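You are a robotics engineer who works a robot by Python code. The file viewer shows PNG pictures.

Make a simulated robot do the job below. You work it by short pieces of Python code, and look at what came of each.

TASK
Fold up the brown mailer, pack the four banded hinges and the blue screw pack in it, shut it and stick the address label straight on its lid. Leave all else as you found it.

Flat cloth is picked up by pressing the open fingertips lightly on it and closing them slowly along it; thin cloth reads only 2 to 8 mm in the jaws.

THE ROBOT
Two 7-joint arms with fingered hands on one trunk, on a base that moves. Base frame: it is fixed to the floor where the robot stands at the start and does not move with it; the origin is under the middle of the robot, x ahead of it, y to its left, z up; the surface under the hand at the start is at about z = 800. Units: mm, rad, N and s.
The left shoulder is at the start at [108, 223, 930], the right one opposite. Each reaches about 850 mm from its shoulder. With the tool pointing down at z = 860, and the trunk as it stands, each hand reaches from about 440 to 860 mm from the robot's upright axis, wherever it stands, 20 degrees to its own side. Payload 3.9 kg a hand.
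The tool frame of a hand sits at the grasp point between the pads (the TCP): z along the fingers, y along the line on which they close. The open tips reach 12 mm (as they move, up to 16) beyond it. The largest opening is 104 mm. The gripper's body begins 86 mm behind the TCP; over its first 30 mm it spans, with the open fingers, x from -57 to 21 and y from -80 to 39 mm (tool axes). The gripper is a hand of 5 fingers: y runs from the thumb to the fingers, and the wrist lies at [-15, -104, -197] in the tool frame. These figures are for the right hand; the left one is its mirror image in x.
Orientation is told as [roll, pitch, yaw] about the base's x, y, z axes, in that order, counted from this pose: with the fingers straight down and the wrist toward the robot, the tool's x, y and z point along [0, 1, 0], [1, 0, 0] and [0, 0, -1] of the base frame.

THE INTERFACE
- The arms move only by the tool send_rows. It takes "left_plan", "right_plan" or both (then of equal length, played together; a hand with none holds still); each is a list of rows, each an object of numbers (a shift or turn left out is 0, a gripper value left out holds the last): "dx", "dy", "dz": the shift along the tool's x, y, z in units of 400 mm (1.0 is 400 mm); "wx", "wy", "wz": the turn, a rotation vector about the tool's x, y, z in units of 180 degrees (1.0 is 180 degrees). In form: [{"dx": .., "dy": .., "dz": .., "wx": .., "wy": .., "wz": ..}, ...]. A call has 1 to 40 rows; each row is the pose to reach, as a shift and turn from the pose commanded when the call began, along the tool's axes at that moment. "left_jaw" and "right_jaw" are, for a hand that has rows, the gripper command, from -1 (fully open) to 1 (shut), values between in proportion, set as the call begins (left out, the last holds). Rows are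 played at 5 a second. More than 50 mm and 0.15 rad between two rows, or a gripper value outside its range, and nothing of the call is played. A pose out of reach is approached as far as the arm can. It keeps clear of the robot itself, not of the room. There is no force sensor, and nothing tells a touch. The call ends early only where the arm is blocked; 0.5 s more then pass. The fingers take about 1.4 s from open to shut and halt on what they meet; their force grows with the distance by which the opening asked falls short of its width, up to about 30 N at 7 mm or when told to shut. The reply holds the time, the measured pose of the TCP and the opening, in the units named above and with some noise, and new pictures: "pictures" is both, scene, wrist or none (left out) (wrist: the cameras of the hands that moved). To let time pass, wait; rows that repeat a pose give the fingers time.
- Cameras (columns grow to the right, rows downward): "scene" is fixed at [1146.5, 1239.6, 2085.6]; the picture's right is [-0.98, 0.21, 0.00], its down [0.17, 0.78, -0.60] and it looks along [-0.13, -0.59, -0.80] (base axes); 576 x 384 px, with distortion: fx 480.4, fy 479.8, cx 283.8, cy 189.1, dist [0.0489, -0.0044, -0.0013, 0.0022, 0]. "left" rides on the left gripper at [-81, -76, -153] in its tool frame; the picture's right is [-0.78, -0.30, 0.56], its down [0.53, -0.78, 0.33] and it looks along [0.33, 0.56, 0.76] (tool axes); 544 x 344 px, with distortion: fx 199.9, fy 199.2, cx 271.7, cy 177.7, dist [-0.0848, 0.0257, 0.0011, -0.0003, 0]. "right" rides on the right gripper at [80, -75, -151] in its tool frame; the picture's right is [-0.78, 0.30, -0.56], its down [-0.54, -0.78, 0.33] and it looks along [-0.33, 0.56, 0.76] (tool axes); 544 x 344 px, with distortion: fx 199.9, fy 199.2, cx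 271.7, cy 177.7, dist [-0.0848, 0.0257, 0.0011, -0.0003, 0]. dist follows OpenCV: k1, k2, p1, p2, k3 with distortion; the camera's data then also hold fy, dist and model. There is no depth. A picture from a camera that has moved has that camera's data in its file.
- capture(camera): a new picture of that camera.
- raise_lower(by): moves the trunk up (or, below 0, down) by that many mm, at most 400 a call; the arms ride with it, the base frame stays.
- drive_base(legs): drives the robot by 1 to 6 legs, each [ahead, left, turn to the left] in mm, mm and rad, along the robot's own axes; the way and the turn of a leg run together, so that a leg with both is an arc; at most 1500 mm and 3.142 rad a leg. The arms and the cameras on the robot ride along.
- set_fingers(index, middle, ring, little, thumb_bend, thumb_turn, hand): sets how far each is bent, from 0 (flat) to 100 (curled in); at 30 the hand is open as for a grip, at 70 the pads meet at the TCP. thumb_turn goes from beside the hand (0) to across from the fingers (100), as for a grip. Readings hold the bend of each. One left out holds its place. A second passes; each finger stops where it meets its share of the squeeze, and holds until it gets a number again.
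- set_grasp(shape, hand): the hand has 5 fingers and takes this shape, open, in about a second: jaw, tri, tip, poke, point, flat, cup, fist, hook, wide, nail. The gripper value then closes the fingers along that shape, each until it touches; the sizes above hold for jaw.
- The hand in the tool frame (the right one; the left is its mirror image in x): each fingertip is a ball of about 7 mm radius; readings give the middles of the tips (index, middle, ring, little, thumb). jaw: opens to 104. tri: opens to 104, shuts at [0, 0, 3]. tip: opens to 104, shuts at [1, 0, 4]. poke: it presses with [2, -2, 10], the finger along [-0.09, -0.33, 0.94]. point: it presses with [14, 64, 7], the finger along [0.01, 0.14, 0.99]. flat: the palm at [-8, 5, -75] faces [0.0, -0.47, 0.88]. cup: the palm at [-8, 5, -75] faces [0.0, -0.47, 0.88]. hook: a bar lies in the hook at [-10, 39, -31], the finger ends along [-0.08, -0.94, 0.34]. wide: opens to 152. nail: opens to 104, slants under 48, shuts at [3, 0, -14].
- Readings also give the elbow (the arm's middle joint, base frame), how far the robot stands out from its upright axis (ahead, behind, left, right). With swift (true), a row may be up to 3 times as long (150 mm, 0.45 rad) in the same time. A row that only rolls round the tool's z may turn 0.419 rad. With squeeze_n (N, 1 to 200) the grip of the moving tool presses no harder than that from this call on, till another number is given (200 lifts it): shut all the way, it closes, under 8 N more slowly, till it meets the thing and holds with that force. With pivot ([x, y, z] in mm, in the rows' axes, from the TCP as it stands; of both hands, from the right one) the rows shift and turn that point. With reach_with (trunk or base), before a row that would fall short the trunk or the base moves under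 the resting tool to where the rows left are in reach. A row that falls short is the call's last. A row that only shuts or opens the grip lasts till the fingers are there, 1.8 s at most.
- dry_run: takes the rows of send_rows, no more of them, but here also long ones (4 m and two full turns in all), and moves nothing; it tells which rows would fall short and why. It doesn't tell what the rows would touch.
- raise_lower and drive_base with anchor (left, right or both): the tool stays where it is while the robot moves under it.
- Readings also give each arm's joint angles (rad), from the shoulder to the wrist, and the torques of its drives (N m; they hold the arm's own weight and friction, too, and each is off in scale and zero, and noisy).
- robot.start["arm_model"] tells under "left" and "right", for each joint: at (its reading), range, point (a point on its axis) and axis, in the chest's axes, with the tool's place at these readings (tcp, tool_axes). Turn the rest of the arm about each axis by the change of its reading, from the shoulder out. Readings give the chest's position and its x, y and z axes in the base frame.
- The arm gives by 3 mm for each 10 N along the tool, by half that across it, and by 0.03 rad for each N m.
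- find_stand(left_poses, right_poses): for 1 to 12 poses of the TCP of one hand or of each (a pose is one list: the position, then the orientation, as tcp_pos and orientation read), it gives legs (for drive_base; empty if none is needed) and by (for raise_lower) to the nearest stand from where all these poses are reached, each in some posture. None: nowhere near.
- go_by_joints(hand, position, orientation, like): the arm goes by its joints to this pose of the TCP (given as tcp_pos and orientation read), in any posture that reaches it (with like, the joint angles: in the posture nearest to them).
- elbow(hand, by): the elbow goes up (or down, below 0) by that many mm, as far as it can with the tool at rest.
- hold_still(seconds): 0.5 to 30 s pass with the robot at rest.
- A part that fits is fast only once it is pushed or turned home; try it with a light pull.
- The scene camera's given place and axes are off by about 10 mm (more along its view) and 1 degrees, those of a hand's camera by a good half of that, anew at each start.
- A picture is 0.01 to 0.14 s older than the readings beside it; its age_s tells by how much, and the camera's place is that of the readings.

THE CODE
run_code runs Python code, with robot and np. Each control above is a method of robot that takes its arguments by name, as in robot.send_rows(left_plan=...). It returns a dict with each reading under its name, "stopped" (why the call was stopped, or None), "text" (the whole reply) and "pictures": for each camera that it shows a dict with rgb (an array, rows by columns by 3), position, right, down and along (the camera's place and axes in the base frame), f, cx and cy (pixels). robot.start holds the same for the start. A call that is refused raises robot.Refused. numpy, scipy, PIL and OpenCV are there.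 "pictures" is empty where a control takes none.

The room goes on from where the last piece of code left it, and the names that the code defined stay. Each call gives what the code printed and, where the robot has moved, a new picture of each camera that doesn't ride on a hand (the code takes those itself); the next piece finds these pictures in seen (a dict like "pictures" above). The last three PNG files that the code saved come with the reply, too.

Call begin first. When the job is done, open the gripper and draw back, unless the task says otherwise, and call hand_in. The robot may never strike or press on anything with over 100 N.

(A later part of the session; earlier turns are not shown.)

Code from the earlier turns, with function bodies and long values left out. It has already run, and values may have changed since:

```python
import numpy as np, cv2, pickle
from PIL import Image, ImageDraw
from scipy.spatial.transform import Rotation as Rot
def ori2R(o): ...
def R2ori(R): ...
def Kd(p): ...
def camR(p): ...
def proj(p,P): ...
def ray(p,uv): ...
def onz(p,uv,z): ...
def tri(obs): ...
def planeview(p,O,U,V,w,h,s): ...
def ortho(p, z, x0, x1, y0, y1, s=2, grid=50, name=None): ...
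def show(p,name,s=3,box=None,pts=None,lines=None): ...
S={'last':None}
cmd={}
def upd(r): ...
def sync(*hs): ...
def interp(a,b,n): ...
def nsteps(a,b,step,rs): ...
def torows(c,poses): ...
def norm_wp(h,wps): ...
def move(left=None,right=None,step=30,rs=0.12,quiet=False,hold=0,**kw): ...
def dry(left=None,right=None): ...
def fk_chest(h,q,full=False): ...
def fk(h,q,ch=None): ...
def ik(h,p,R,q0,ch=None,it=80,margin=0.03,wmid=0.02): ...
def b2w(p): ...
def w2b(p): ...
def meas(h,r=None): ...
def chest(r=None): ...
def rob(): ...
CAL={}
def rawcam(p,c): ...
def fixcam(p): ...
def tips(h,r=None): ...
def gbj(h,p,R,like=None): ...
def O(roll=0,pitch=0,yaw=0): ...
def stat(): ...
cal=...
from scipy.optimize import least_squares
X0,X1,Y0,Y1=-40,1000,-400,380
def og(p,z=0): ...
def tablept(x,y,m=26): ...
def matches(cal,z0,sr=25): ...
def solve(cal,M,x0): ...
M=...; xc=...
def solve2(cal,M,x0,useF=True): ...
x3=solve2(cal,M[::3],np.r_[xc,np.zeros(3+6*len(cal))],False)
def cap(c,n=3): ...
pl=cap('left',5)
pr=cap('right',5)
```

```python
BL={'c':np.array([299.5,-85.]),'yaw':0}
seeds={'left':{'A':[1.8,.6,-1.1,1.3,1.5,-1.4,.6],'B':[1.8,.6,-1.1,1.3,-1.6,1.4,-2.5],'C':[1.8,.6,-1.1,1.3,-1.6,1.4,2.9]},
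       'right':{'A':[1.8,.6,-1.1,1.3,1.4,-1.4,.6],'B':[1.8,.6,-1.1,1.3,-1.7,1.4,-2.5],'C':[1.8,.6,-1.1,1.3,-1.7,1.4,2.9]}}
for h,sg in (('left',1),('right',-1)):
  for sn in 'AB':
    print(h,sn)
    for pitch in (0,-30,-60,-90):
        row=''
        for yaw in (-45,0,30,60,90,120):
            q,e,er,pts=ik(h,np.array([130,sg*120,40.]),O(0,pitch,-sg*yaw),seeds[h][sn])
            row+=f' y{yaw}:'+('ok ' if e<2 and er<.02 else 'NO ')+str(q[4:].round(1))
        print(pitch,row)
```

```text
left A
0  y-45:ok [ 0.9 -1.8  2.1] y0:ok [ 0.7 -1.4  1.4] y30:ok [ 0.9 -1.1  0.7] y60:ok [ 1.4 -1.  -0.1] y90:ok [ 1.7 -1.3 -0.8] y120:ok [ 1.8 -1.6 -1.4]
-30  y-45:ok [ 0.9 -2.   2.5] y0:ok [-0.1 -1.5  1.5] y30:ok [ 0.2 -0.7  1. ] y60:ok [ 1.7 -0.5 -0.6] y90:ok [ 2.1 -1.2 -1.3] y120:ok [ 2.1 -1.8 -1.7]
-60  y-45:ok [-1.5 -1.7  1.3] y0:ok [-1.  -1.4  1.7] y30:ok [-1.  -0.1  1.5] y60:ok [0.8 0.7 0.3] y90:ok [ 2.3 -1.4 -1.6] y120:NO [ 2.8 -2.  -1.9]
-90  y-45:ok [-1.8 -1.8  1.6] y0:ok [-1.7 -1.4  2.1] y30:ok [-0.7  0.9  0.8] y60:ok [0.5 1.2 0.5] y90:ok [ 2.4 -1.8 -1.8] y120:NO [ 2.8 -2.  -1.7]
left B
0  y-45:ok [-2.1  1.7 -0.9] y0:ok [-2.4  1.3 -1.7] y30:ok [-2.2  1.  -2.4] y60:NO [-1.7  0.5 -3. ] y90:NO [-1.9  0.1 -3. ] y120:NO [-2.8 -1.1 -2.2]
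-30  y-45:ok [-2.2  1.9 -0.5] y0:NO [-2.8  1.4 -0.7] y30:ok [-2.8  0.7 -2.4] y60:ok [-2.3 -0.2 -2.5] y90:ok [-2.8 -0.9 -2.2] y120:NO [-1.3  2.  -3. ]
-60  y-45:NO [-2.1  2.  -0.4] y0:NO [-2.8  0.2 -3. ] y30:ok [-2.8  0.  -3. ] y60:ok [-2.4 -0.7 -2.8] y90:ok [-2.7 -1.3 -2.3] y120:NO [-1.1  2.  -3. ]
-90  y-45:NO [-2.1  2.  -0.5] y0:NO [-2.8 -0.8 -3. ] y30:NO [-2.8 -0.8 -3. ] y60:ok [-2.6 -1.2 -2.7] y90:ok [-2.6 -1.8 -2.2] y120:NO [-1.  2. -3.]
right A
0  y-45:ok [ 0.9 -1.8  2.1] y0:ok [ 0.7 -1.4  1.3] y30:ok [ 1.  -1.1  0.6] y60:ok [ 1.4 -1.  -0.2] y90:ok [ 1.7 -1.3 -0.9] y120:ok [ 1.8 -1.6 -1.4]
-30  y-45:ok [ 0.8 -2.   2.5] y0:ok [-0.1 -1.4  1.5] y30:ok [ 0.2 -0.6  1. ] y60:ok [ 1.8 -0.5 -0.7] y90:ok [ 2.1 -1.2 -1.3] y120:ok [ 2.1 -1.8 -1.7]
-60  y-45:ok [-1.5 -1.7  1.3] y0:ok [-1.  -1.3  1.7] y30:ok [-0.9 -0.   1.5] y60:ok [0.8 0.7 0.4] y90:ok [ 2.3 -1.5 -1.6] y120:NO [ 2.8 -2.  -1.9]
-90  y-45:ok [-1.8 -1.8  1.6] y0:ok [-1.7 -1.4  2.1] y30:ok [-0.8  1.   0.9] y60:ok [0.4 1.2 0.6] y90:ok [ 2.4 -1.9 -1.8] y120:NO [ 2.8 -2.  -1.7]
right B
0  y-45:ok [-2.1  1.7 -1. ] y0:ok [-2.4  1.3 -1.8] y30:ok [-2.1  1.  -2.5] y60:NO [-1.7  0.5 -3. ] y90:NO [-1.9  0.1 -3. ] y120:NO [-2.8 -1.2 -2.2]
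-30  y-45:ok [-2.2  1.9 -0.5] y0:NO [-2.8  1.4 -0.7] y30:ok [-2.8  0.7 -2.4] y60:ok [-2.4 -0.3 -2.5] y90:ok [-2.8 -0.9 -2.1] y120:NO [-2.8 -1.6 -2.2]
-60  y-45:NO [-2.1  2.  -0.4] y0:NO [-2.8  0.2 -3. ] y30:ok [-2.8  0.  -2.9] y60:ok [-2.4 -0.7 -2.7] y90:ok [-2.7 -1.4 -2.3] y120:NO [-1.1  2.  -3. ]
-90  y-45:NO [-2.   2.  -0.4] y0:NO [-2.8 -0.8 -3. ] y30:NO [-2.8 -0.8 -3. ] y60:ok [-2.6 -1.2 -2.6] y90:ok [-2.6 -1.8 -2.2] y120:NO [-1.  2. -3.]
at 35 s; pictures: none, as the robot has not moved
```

```python
move(right=([120,-260,330],O(0,-20,10)),step=40)
q,e,er,pts=ik('right',np.array([120,-260,330.]),O(0,-20,10),seeds['right']['A']); print(q.round(2),e,er)
gbj('right',np.array([120,-260,330.]),O(0,-20,10),like=q); stat()
SH={}
for s in ['point','poke','flat','hook','wide','nail','tip','tri','jaw']:
    r=upd(robot.set_grasp(shape=s,hand='right')); SH[s]=np.array(r['right_fingertips']); print(s,r['right_bend'],r['right_fingertips'],r['right_width'])
```

```text
right at [ 119.2 -259.8  331. ] err [-0.8  0.2  1. ] rot 0.005 w 103.9 t 36.9
[ 1.76  1.19 -1.07  2.08  1.24 -1.31  0.72] 0.011391765911980633 3.4185104670143374e-05
right gbj None [ 119.2 -261.1  329.2] [1.682, 1.182, -0.986, 2.082, 1.227, -1.332, 0.71]
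left [200.4 119.6 201.6] [ -0.1   0.2 -25.3] jaw 103.5 [30.0, 30.0, 30.0, 30.0, 30.0, 97.0] q [1.646, 0.641, -1.276, 1.641, 1.237, -1.306, 0.56] elbow [-64. 412. 317.]
right [ 119.2 -261.1  329.2] [  0.2 -19.9   9.9] jaw 103.9 [30.0, 30.0, 30.0, 30.0, 30.0, 97.0] q [1.682, 1.182, -0.986, 2.082, 1.227, -1.332, 0.71] elbow [-202. -510.  325.]
robot [-371.626   11.678   -0.004] chest [-376.    9.  316.] tilt 0.094 [-229.0, 163.0] t 41.8
point [28.0, 98.0, 97.0, 95.0, 97.0, 59.0] [[14.1, 64.6, -1.3], [-9.5, -6.6, -55.3], [-22.9, -11.0, -58.3], [-36.9, -11.0, -60.3], [17.9, 33.3, -27.2]] 0.2
poke [71.0, 91.0, 92.0, 92.0, 100.0, 88.0] [[3.6, 0.8, 3.0], [-9.1, -3.0, -43.7], [-25.2, -7.4, -49.8], [-36.7, -7.8, -54.4], [13.4, 2.4, -36.3]] 0.2
flat [3.0, 6.0, 7.0, 16.0, 34.0, 25.0] [[9.7, 92.6, -19.5], [-11.1, 98.6, -12.7], [-32.0, 90.0, -16.3], [-57.2, 66.3, -26.7], [44.3, 53.8, -46.0]] 0.2
hook [55.0, 51.0, 55.0, 62.0, 74.0, 15.0] [[7.8, 36.1, -13.8], [-11.2, 38.3, -10.2], [-28.3, 32.4, -15.6], [-47.4, 26.4, -29.6], [47.6, 50.3, -42.0]] 40.1
wide [15.0, 18.0, 17.0, 2.0, 4.0, 80.0] [[5.6, 81.7, -14.0], [-11.0, 81.0, -11.5], [-27.6, 78.6, -14.5], [-45.8, 74.5, -34.5], [7.0, -77.9, -9.8]] 127.9
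nail [30.0, 91.0, 92.0, 92.0, 35.0, 100.0] [[1.4, 58.2, 2.1], [-9.3, -2.5, -43.9], [-24.5, -6.4, -50.0], [-36.7, -8.7, -55.6], [-0.1, -59.5, 0.5]] 97.9
tip [30.0, 93.0, 95.0, 96.0, 36.0, 98.0] [[0.9, 58.0, 1.7], [-8.7, -4.8, -46.8], [-25.5, -6.3, -54.6], [-36.1, -8.1, -60.7], [0.8, -59.0, 1.8]] 96.2
tri [31.0, 35.0, 95.0, 96.0, 36.0, 98.0] [[8.7, 59.3, 3.3], [-8.7, 51.6, 4.3], [-25.5, -6.3, -54.6], [-36.1, -8.1, -60.7], [-0.2, -58.6, 0.9]] 91.6
jaw [30.0, 30.0, 37.0, 40.0, 36.0, 98.0] [[5.9, 59.1, 2.8], [-10.6, 59.7, 3.0], [-28.0, 49.6, 2.2], [-44.5, 48.9, -15.1], [1.4, -59.3, 1.0]] 93.7
at 52 s; pictures: scene
```

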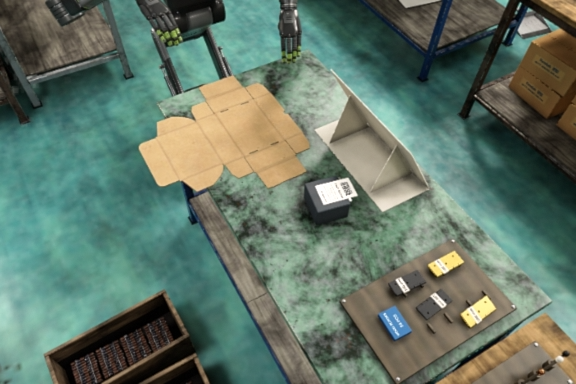

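```python
def tq(h): return np.array(S['last'][h+'_joint torques'])
def force(h,t0,pt=None):
    p,R,pts,axs=fk(h,S['last'][h+'_joint angles'])
    if pt is not None: p=pt
    J=np.cross(axs,p-pts)/1000
    w=1/np.array([.5,.5,.3,.3,.06,.04,.06])
    return -np.linalg.lstsq(J*w[:,None],(tq(h)-t0)*w,rcond=None)[0]
move(right=[([200,-120,150],O(0,0,0)),([245,-85,30],None)],step=30,hold=1)
print(S['last']['right_fingertips'])
move(right=([245,-85,20],None),step=5,quiet=True); t0=tq('right')
for z in range(18,8,-1):
    move(right=([245,-85,z],None),quiet=True)
    print(z,meas('right')[0].round(1),tips('right')[:,2].round(1),force('right',t0).round(1),(tq('right')-t0).round(2))
```

```text
right at [246.2 -85.1  30.4] err [ 1.2 -0.1  0.4] rot 0.005 w 93.7 t 57.2
[[5.9, 59.1, 2.8], [-10.6, 59.7, 3.0], [-27.6, 59.7, -0.5], [-42.4, 56.6, -18.5], [0.5, -59.0, 0.8]]
18 [246.  -83.7  18.3] [15.6 15.5 19.  37.  17.4] [-0.8 -0.3  1.2] [-0.08 -0.05 -0.25 -0.56  0.03  0.05  0.1 ]
17 [245.8 -83.8  18.2] [15.6 15.5 19.  37.1 17.2] [ 0.1 -0.1  0.2] [-0.23  0.07  0.14 -0.14  0.06  0.    0.09]
16 [245.4 -84.1  15.7] [13.1 13.  16.5 34.6 14.7] [-0.6 -0.7  1.7] [-0.59 -0.33 -0.67  0.05  0.09  0.07  0.18]
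15 [244.9 -83.1  15.1] [12.4 12.3 15.8 33.8 14.2] [-1.9 -0.4  2.9] [-0.25 -1.2  -0.91 -1.17 -0.02  0.05  0.06]
14 [245.7 -84.1  13. ] [10.4 10.3 13.8 31.9 12. ] [-1.6 -0.7  1.3] [ 0.21 -0.28 -0.06 -0.75 -0.03  0.19  0.1 ]
13 [245.8 -84.3  12.9] [10.3 10.2 13.7 31.8 11.9] [ 0.5 -0.4  0.7] [ 0.07 -0.27 -0.34 -0.33  0.23 -0.01 -0.02]
12 [245.9 -84.1  14.3] [12.1 10.6 15.4 33.4 12.9] [0.5 0.4 3.9] [-1.6   0.42 -1.6  -0.99  0.4  -0.36  0.08]
11 [245.8 -83.5  13.9] [11.7 10.3 15.1 33.1 12.5] [0.4 0.2 5.3] [-2.87 -0.28 -1.64 -1.34  0.51 -0.41  0.07]
10 [245.7 -83.7  13.8] [12.  10.5 15.4 33.3 12. ] [0.8 1.2 5.6] [-3.27  0.85 -1.68 -1.75  0.53 -0.64  0.09]
9 [246.9 -84.3  13.3] [11.6 10.8 15.  33.  11.4] [-0.2 -0.1  6.5] [-4.07 -0.26 -1.39 -1.7   0.57 -0.36  0.01]
at 64 s; pictures: scene
```

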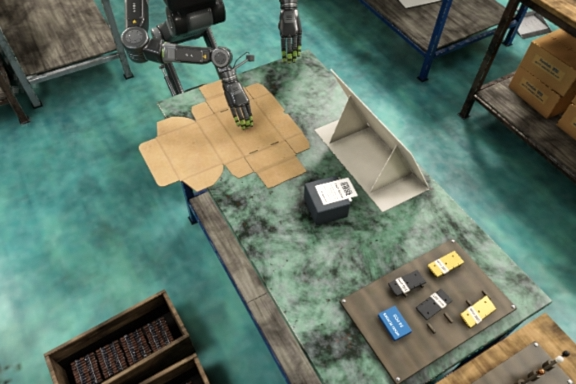

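```python
move(right=([195,-85,9],None),step=8)
print(force('right',t0).round(1))
move(right=([195,-85,60],None),step=15)
move(right=([150,-230,200],O(0,0,10)),step=40,hold=1)
pl=cap('left'); pr=cap('right'); ortho(pr,1,-80,600,-520,100,s=1.6,name='a.png')
```

```text
right at [198.2 -84.8  13. ] err [3.2 0.2 4. ] rot 0.024 w 91.4 t 68.3
[6.7 0.9 5.6]
right at [195.1 -84.8  59.8] err [ 0.1  0.2 -0.2] rot 0.006 w 94.9 t 69.7
right at [ 150.6 -228.9  200.1] err [0.6 1.1 0.1] rot 0.003 w 94.9 t 72.1
at 73 s; pictures: scene, a.png
```

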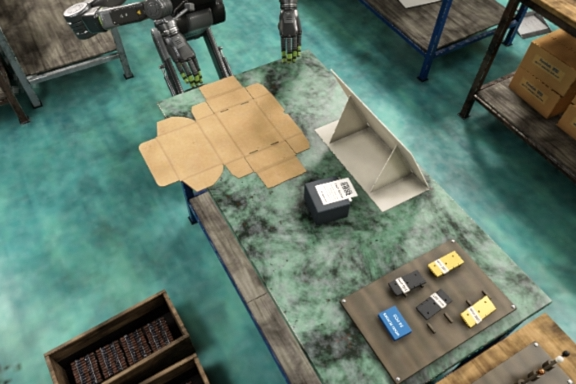

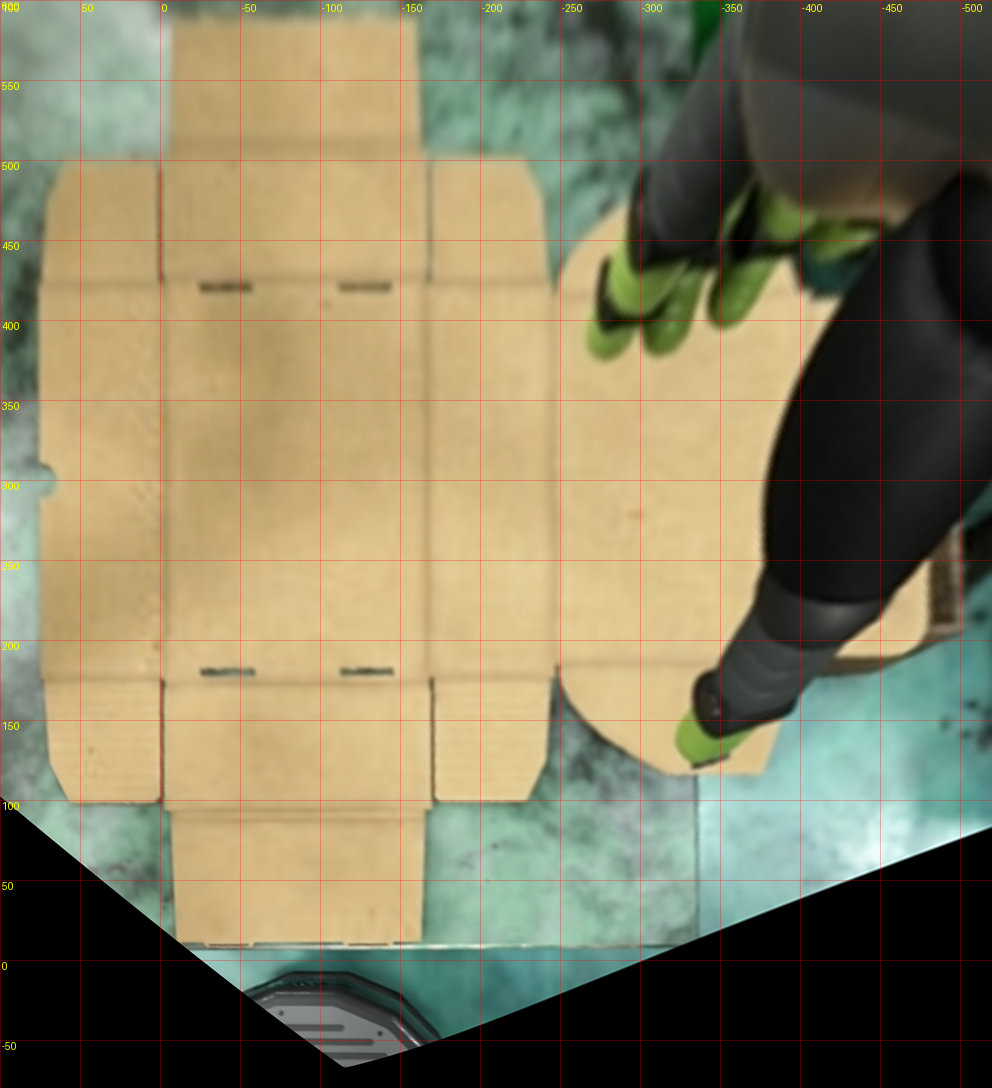

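```python
r=upd(robot.set_grasp(shape='flat',hand='right')); upd(robot.hold_still(seconds=0.6)); print(S['last']['right_fingertips'],S['last']['right_bend'])
def at(h,local,P,R): return (np.array(P,float)-R@np.array(local,float),R)
ft=np.array(S['last']['right_fingertips']); 
R=O(0,0,0)
move(right=[at('right',ft[1],[290,-85,80],R),at('right',ft[1],[290,-85,20],R)],step=25,hold=1); t0=tq('right')
for z in [14,11,8,5,2,-1]:
    move(right=at('right',ft[1],[290,-85,z],R),quiet=True)
    print(z,tips('right')[:,2].round(1),force('right',t0,tips('right')[1]).round(1),S['last']['right_bend'])
p=cap('left'); show(p,'a.png',4,box=(300,0,544,200))
```

```text
[[12.3, 95.6, -24.9], [-11.2, 105.4, -20.4], [-32.9, 96.9, -23.8], [-53.8, 73.1, -33.0], [39.6, 56.8, -46.7]] [1.0, 0.0, 0.0, 3.0, 70.0, 0.0]
right at [186.  -73.7  -0.1] err [1.4 0.1 0.3] rot 0.004 w 96.1 t 80.0
14 [20.4 15.9 19.4 26.5 42.9] [ 0.9  0.4 -1.1] [1.0, 0.0, 0.0, 6.0, 70.0, 0.0]
11 [15.9 11.5 15.1 24.4 38.4] [ 0.2  0.1 -0.6] [1.0, 0.0, 0.0, 3.0, 70.0, 0.0]
8 [13.2  7.9 12.4 21.8 35.6] [-2.1 -0.5  1.8] [1.0, 0.0, 0.0, 3.0, 70.0, 0.0]
5 [12.   8.9 11.2 21.1 34.2] [0.8 0.4 1.6] [1.0, 0.0, 0.0, 3.0, 70.0, 0.0]
2 [10.9  7.7 10.2 19.9 32.7] [-0.4 -0.1  3.2] [1.0, 0.0, 0.0, 2.0, 70.0, 0.0]
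-1 [10.4  7.3  9.6 18.3 31.8] [-0.7  0.2  6.3] [1.0, 0.0, 0.0, 2.0, 70.0, 0.0]
at 84 s; pictures: scene, a.png
```

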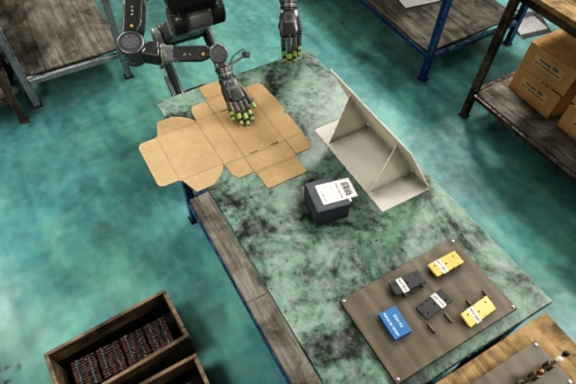

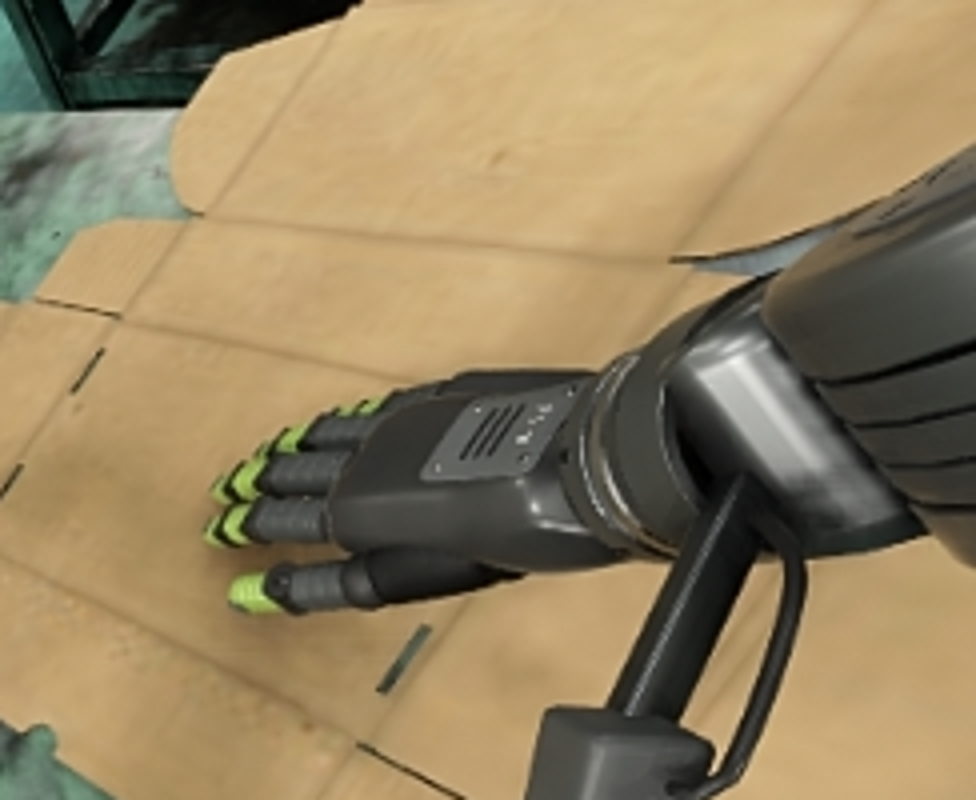

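```python
p0,R=cmd['right']
move(right=(p0+[-30,0,0],None),step=6)
print(tips('right').round(1),force('right',t0,tips('right')[1]).round(1))
p=cap('left'); ortho(p,1,-80,600,-520,100,s=1.6,name='a.png')
```

```text
right at [158.5 -72.8 -17.1] err [3.9 1.  4.3] rot 0.029 w 96.1 t 85.4
[[ 253.3  -60.5   10.5]
 [ 264.6  -83.3    6.7]
 [ 255.8 -105.9    9.8]
 [ 231.8 -127.    18. ]
 [ 213.4  -31.3   31.8]] [6.3 1.6 4.6]
at 85 s; pictures: scene, a.png
```

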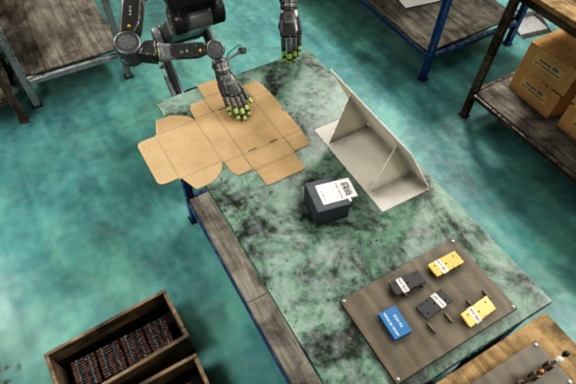

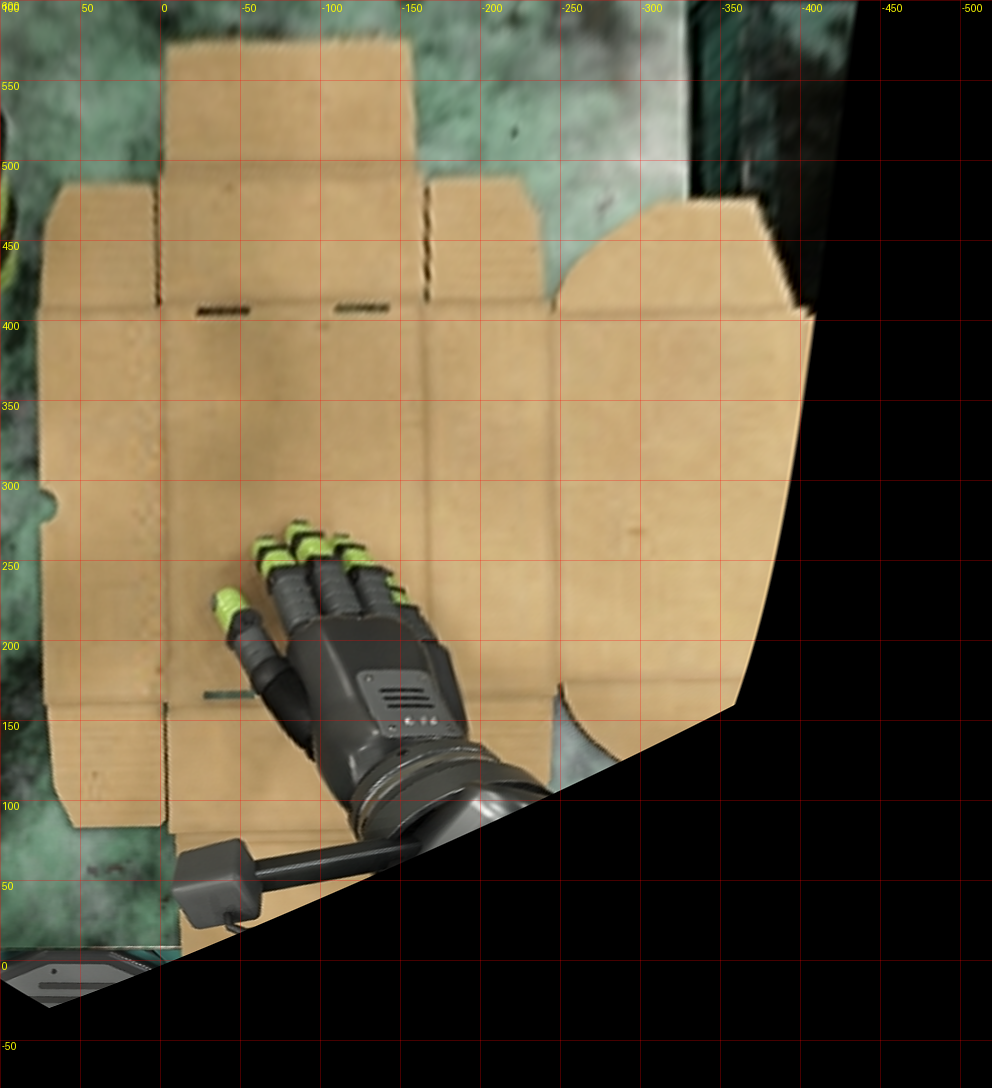

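```python
p0,R=cmd['right']
move(right=[(p0+[0,0,-4],None),(p0+[-35,0,-4],None)],step=6)
print(tips('right').round(1),force('right',t0,tips('right')[1]).round(1))
p=cap('left'); ortho(p,1,-80,600,-520,100,s=1.6,name='a.png')
```

```text
right at [125.2 -73.  -18.5] err [5.6 0.8 6.9] rot 0.043 w 96.1 t 87.1
[[ 219.7  -60.5   10.4]
 [ 231.4  -84.2    5.7]
 [ 222.2 -105.9    9.8]
 [ 197.5 -126.9   18.6]
 [ 179.4  -31.4   31.2]] [7.8 1.4 8. ]
at 87 s; pictures: scene, a.png
```

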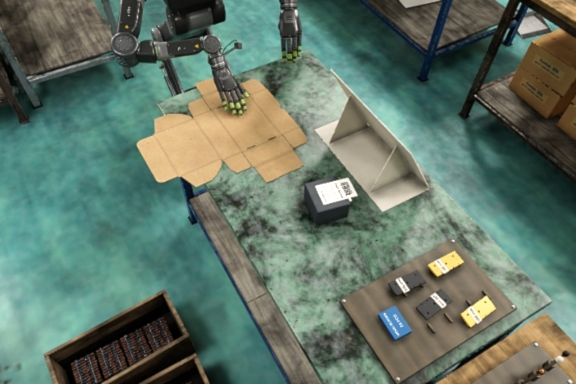

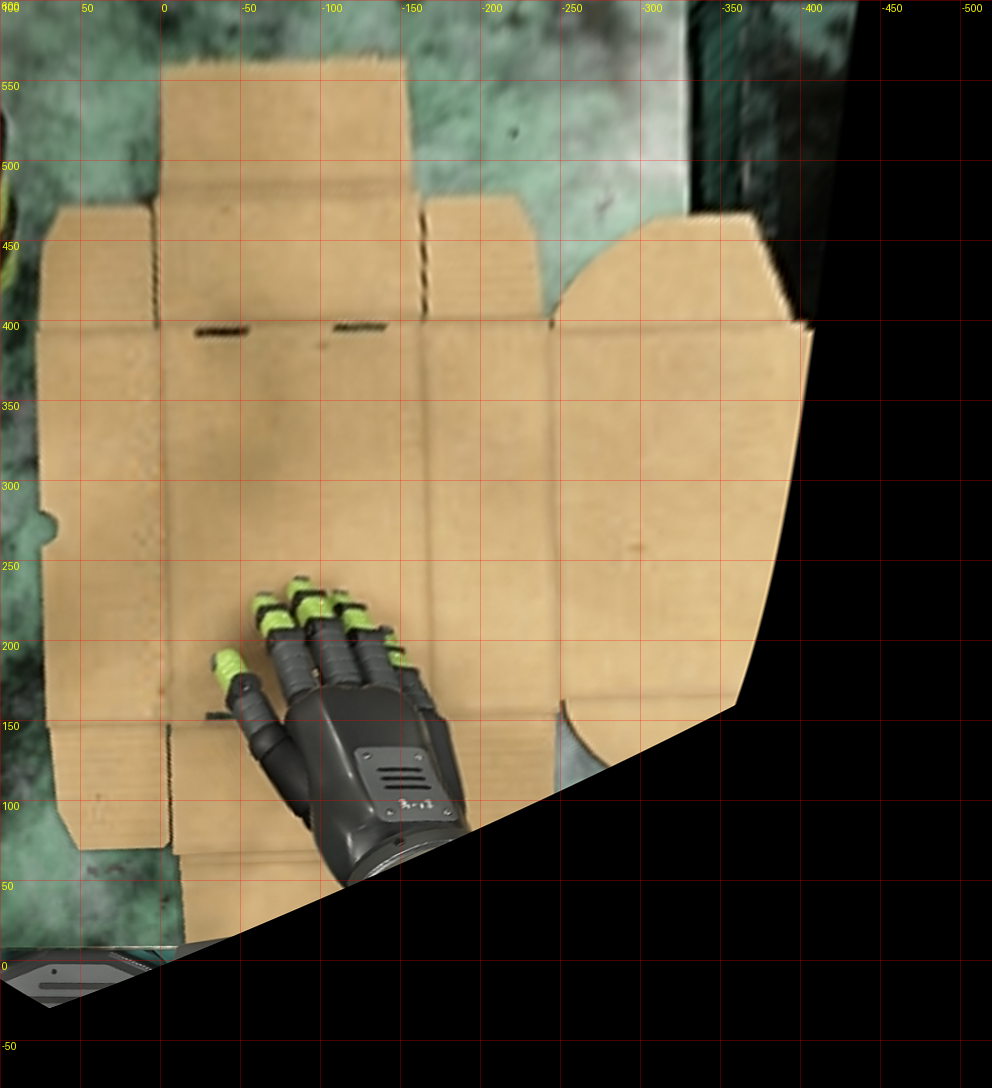

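```python
p0,R=cmd['right']
move(right=[(p0+[0,0,60],None),([100,-260,180],O(0,0,20))],step=30)
move(left=([170,40,150],O(0,0,0)),step=40)
def sideview(p,h,x=0,name=None,s=3):
    (pp,R),ft=p['hands'][h]
    im=planeview(p,pp+R@np.array([x,-150,-230.]),R[:,1],R[:,2],280,270,s)
    I=Image.fromarray(im);D=ImageDraw.Draw(I,'RGBA')
    for y in range(-140,130,20): D.line([((y+150)*s,0),((y+150)*s,I.height)],fill=(255,0,0,60)); D.text(((y+150)*s,0),str(y),fill=(255,255,0))
    for z in range(-220,40,20): D.line([(0,(z+230)*s),(I.width,(z+230)*s)],fill=(255,0,0,60)); D.text((0,(z+230)*s),str(z),fill=(255,255,0))
    return np.array(I)
move(right=([170,-230,-0+90],O(0,0,60)),step=40)
ims=[]
for s in ['jaw','point','poke','hook']:
    upd(robot.set_grasp(shape=s,hand='left')); upd(robot.hold_still(seconds=0.6)); p=cap('right'); ims.append(sideview(p,'left',-8,s=2.6)); print(s,S['last']['left_fingertips'],S['last']['left_bend'])
Image.fromarray(np.vstack([np.hstack(ims[:2]),np.hstack(ims[2:])])).save('a.png'); show(p,'b.png',2)
```

```text
right at [ 101.  -260.6  180.9] err [ 1.  -0.6  0.9] rot 0.001 w 96.1 t 89.6
left at [171.7  40.4 151.4] err [1.7 0.4 1.4] rot 0.006 w 103.5 t 91.5
right at [ 170.5 -230.2   91.6] err [ 0.5 -0.2  1.6] rot 0.001 w 96.1 t 93.3
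jaw [[-6.5, 57.8, 2.8], [10.6, 59.4, 3.3], [28.5, 60.7, -0.2], [43.2, 56.7, -19.4], [0.3, -59.1, 1.8]] [30.0, 30.0, 30.0, 30.0, 30.0, 97.0]
point [[-13.2, 58.6, 3.0], [10.4, -6.7, -57.5], [25.1, -8.4, -63.1], [37.3, -9.2, -67.1], [-17.9, 30.6, -27.2]] [29.0, 100.0, 100.0, 100.0, 99.0, 87.0]
poke [[-1.9, 0.9, 3.3], [9.0, -3.8, -47.1], [24.7, -6.9, -55.1], [37.6, -9.1, -62.5], [-6.3, -3.0, -39.9]] [71.0, 93.0, 95.0, 96.0, 100.0, 100.0]
hook [[-8.4, 33.3, -17.4], [10.3, 37.4, -11.3], [28.2, 31.2, -15.8], [46.7, 21.3, -30.2], [-48.5, 48.5, -42.2]] [59.0, 53.0, 58.0, 67.0, 75.0, 13.0]
at 101 s; pictures: scene, a.png, b.png
```

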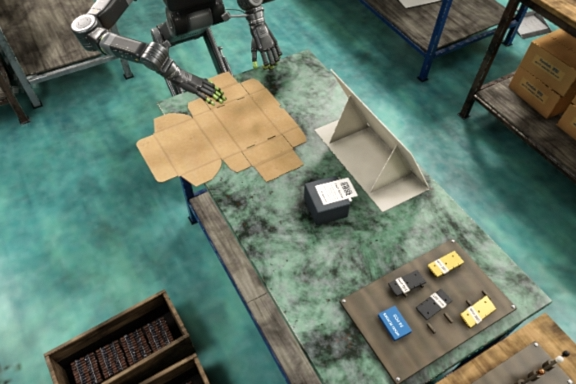

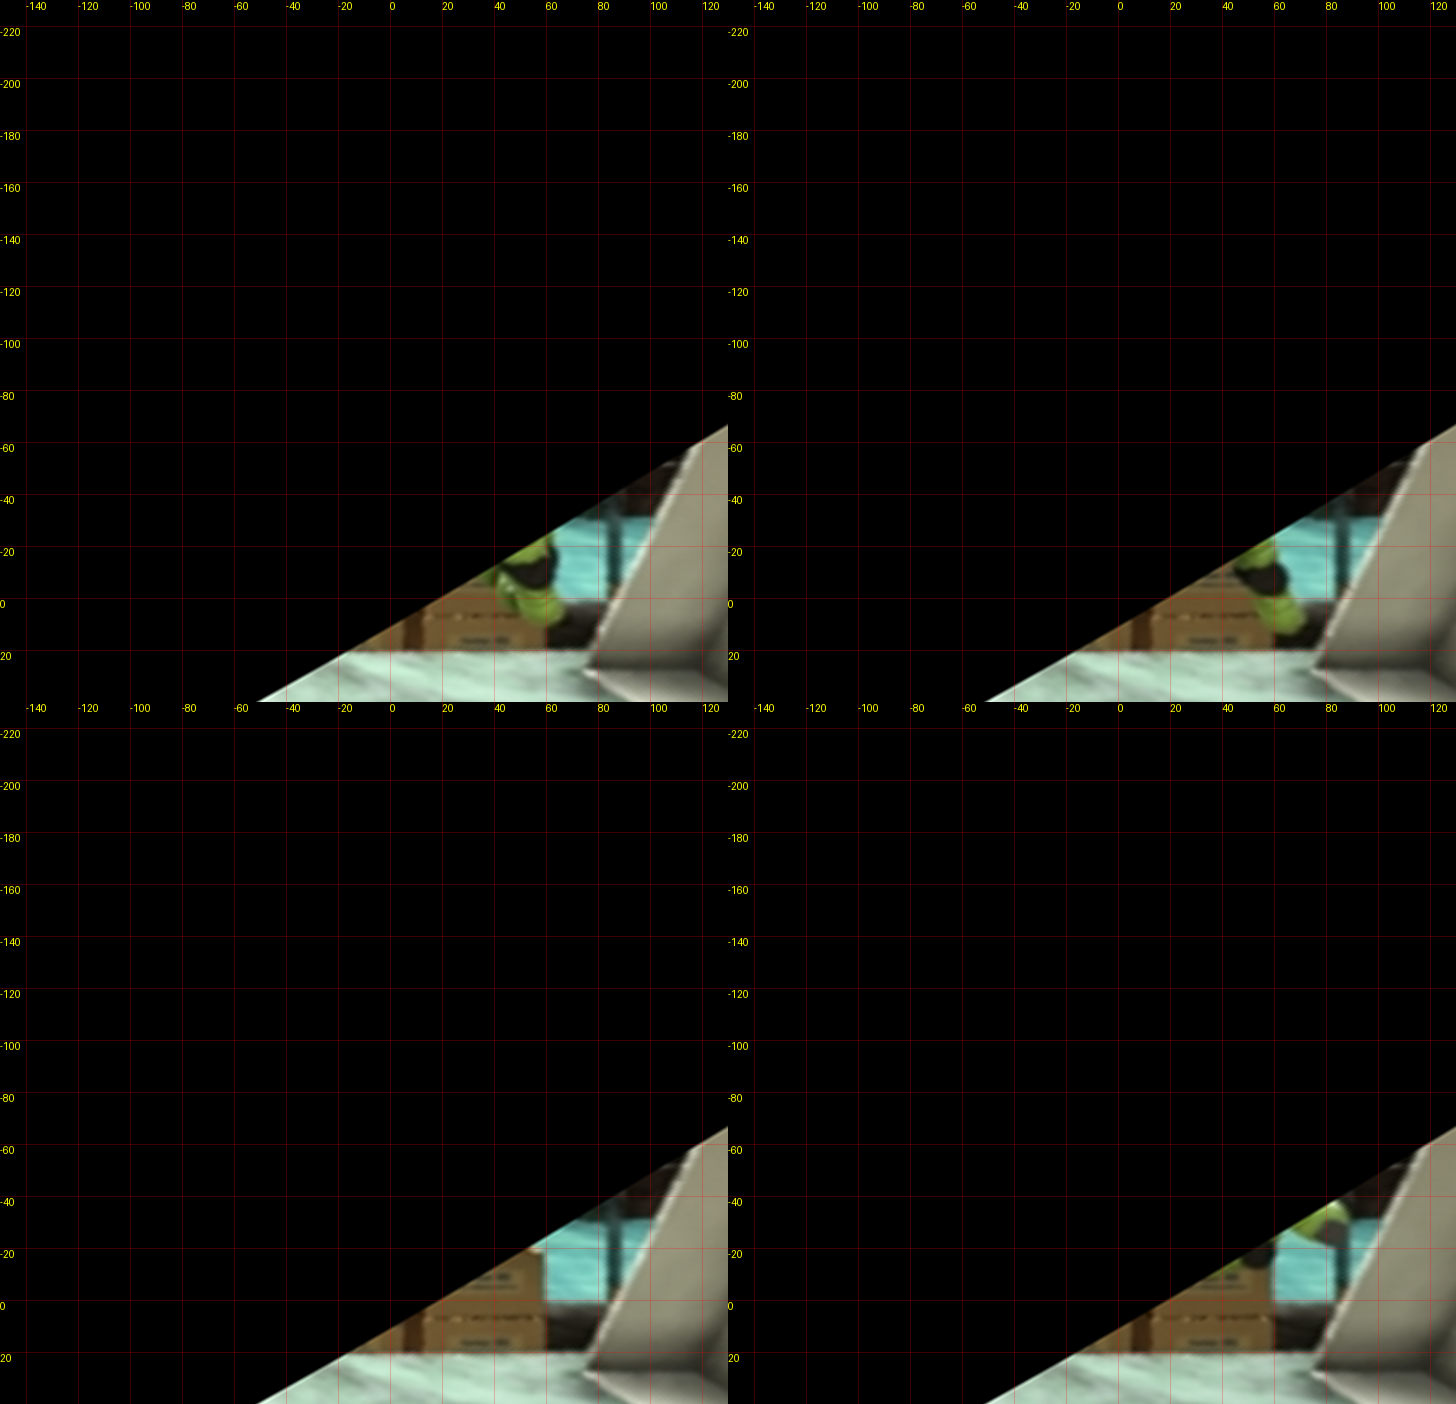

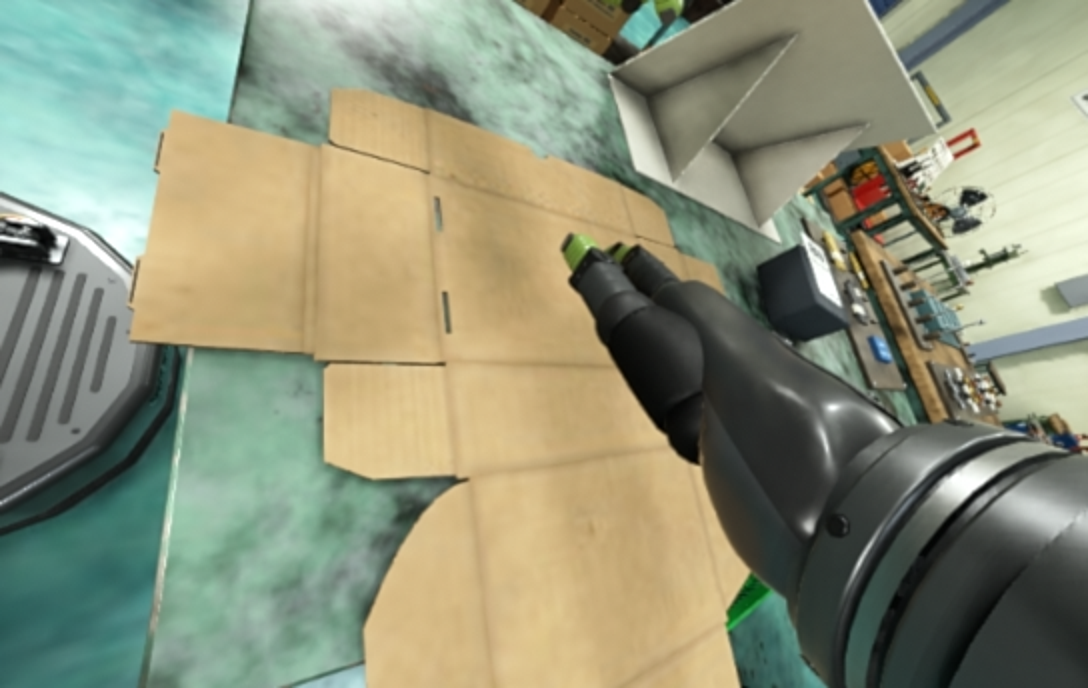

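```python
move(left=([170,60,80],O(0,0,0)),right=([230,-150,170],O(0,-55,60)),step=30,hold=1)
ims=[]
for s in ['point','poke','nail','jaw']:
    upd(robot.set_grasp(shape=s,hand='left')); upd(robot.hold_still(seconds=0.8)); p=cap('right'); ims.append(sideview(p,'left',-8,s=2.6)); print(s,S['last']['left_fingertips'],S['last']['left_bend'])
print(p['position'])
Image.fromarray(np.vstack([np.hstack(ims[:2]),np.hstack(ims[2:])])).save('a.png'); show(p,'b.png',2)
```

```text
left at [170.7  60.2  80.6] err [0.7 0.2 0.6] rot 0.006 w 39.7 t 104.4
right at [ 231.6 -148.8  171.1] err [1.6 1.2 1.1] rot 0.003 w 96.1 t 104.4
point [[-14.4, 61.9, -0.3], [10.1, -6.4, -56.8], [24.3, -9.5, -62.9], [37.6, -9.7, -65.6], [-17.2, 30.6, -26.7]] [29.0, 100.0, 100.0, 100.0, 98.0, 88.0]
poke [[-1.6, 0.0, 3.1], [9.8, -3.1, -46.7], [25.3, -7.3, -55.0], [37.2, -9.3, -61.1], [-6.2, -3.2, -41.2]] [71.0, 93.0, 95.0, 96.0, 100.0, 100.0]
nail [[-0.9, 57.6, 2.0], [9.8, -3.1, -46.7], [25.3, -7.3, -55.0], [35.6, -8.9, -61.3], [0.2, -59.2, 2.1]] [31.0, 93.0, 95.0, 96.0, 34.0, 97.0]
jaw [[-6.6, 54.8, 4.2], [11.2, 59.4, 3.1], [27.2, 59.4, 0.2], [41.8, 54.0, -17.2], [0.2, -59.2, 2.1]] [33.0, 30.0, 30.0, 34.0, 34.0, 97.0]
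[  63.38572299 -263.62133465  190.96188358]
at 114 s; pictures: scene, a.png, b.png
```

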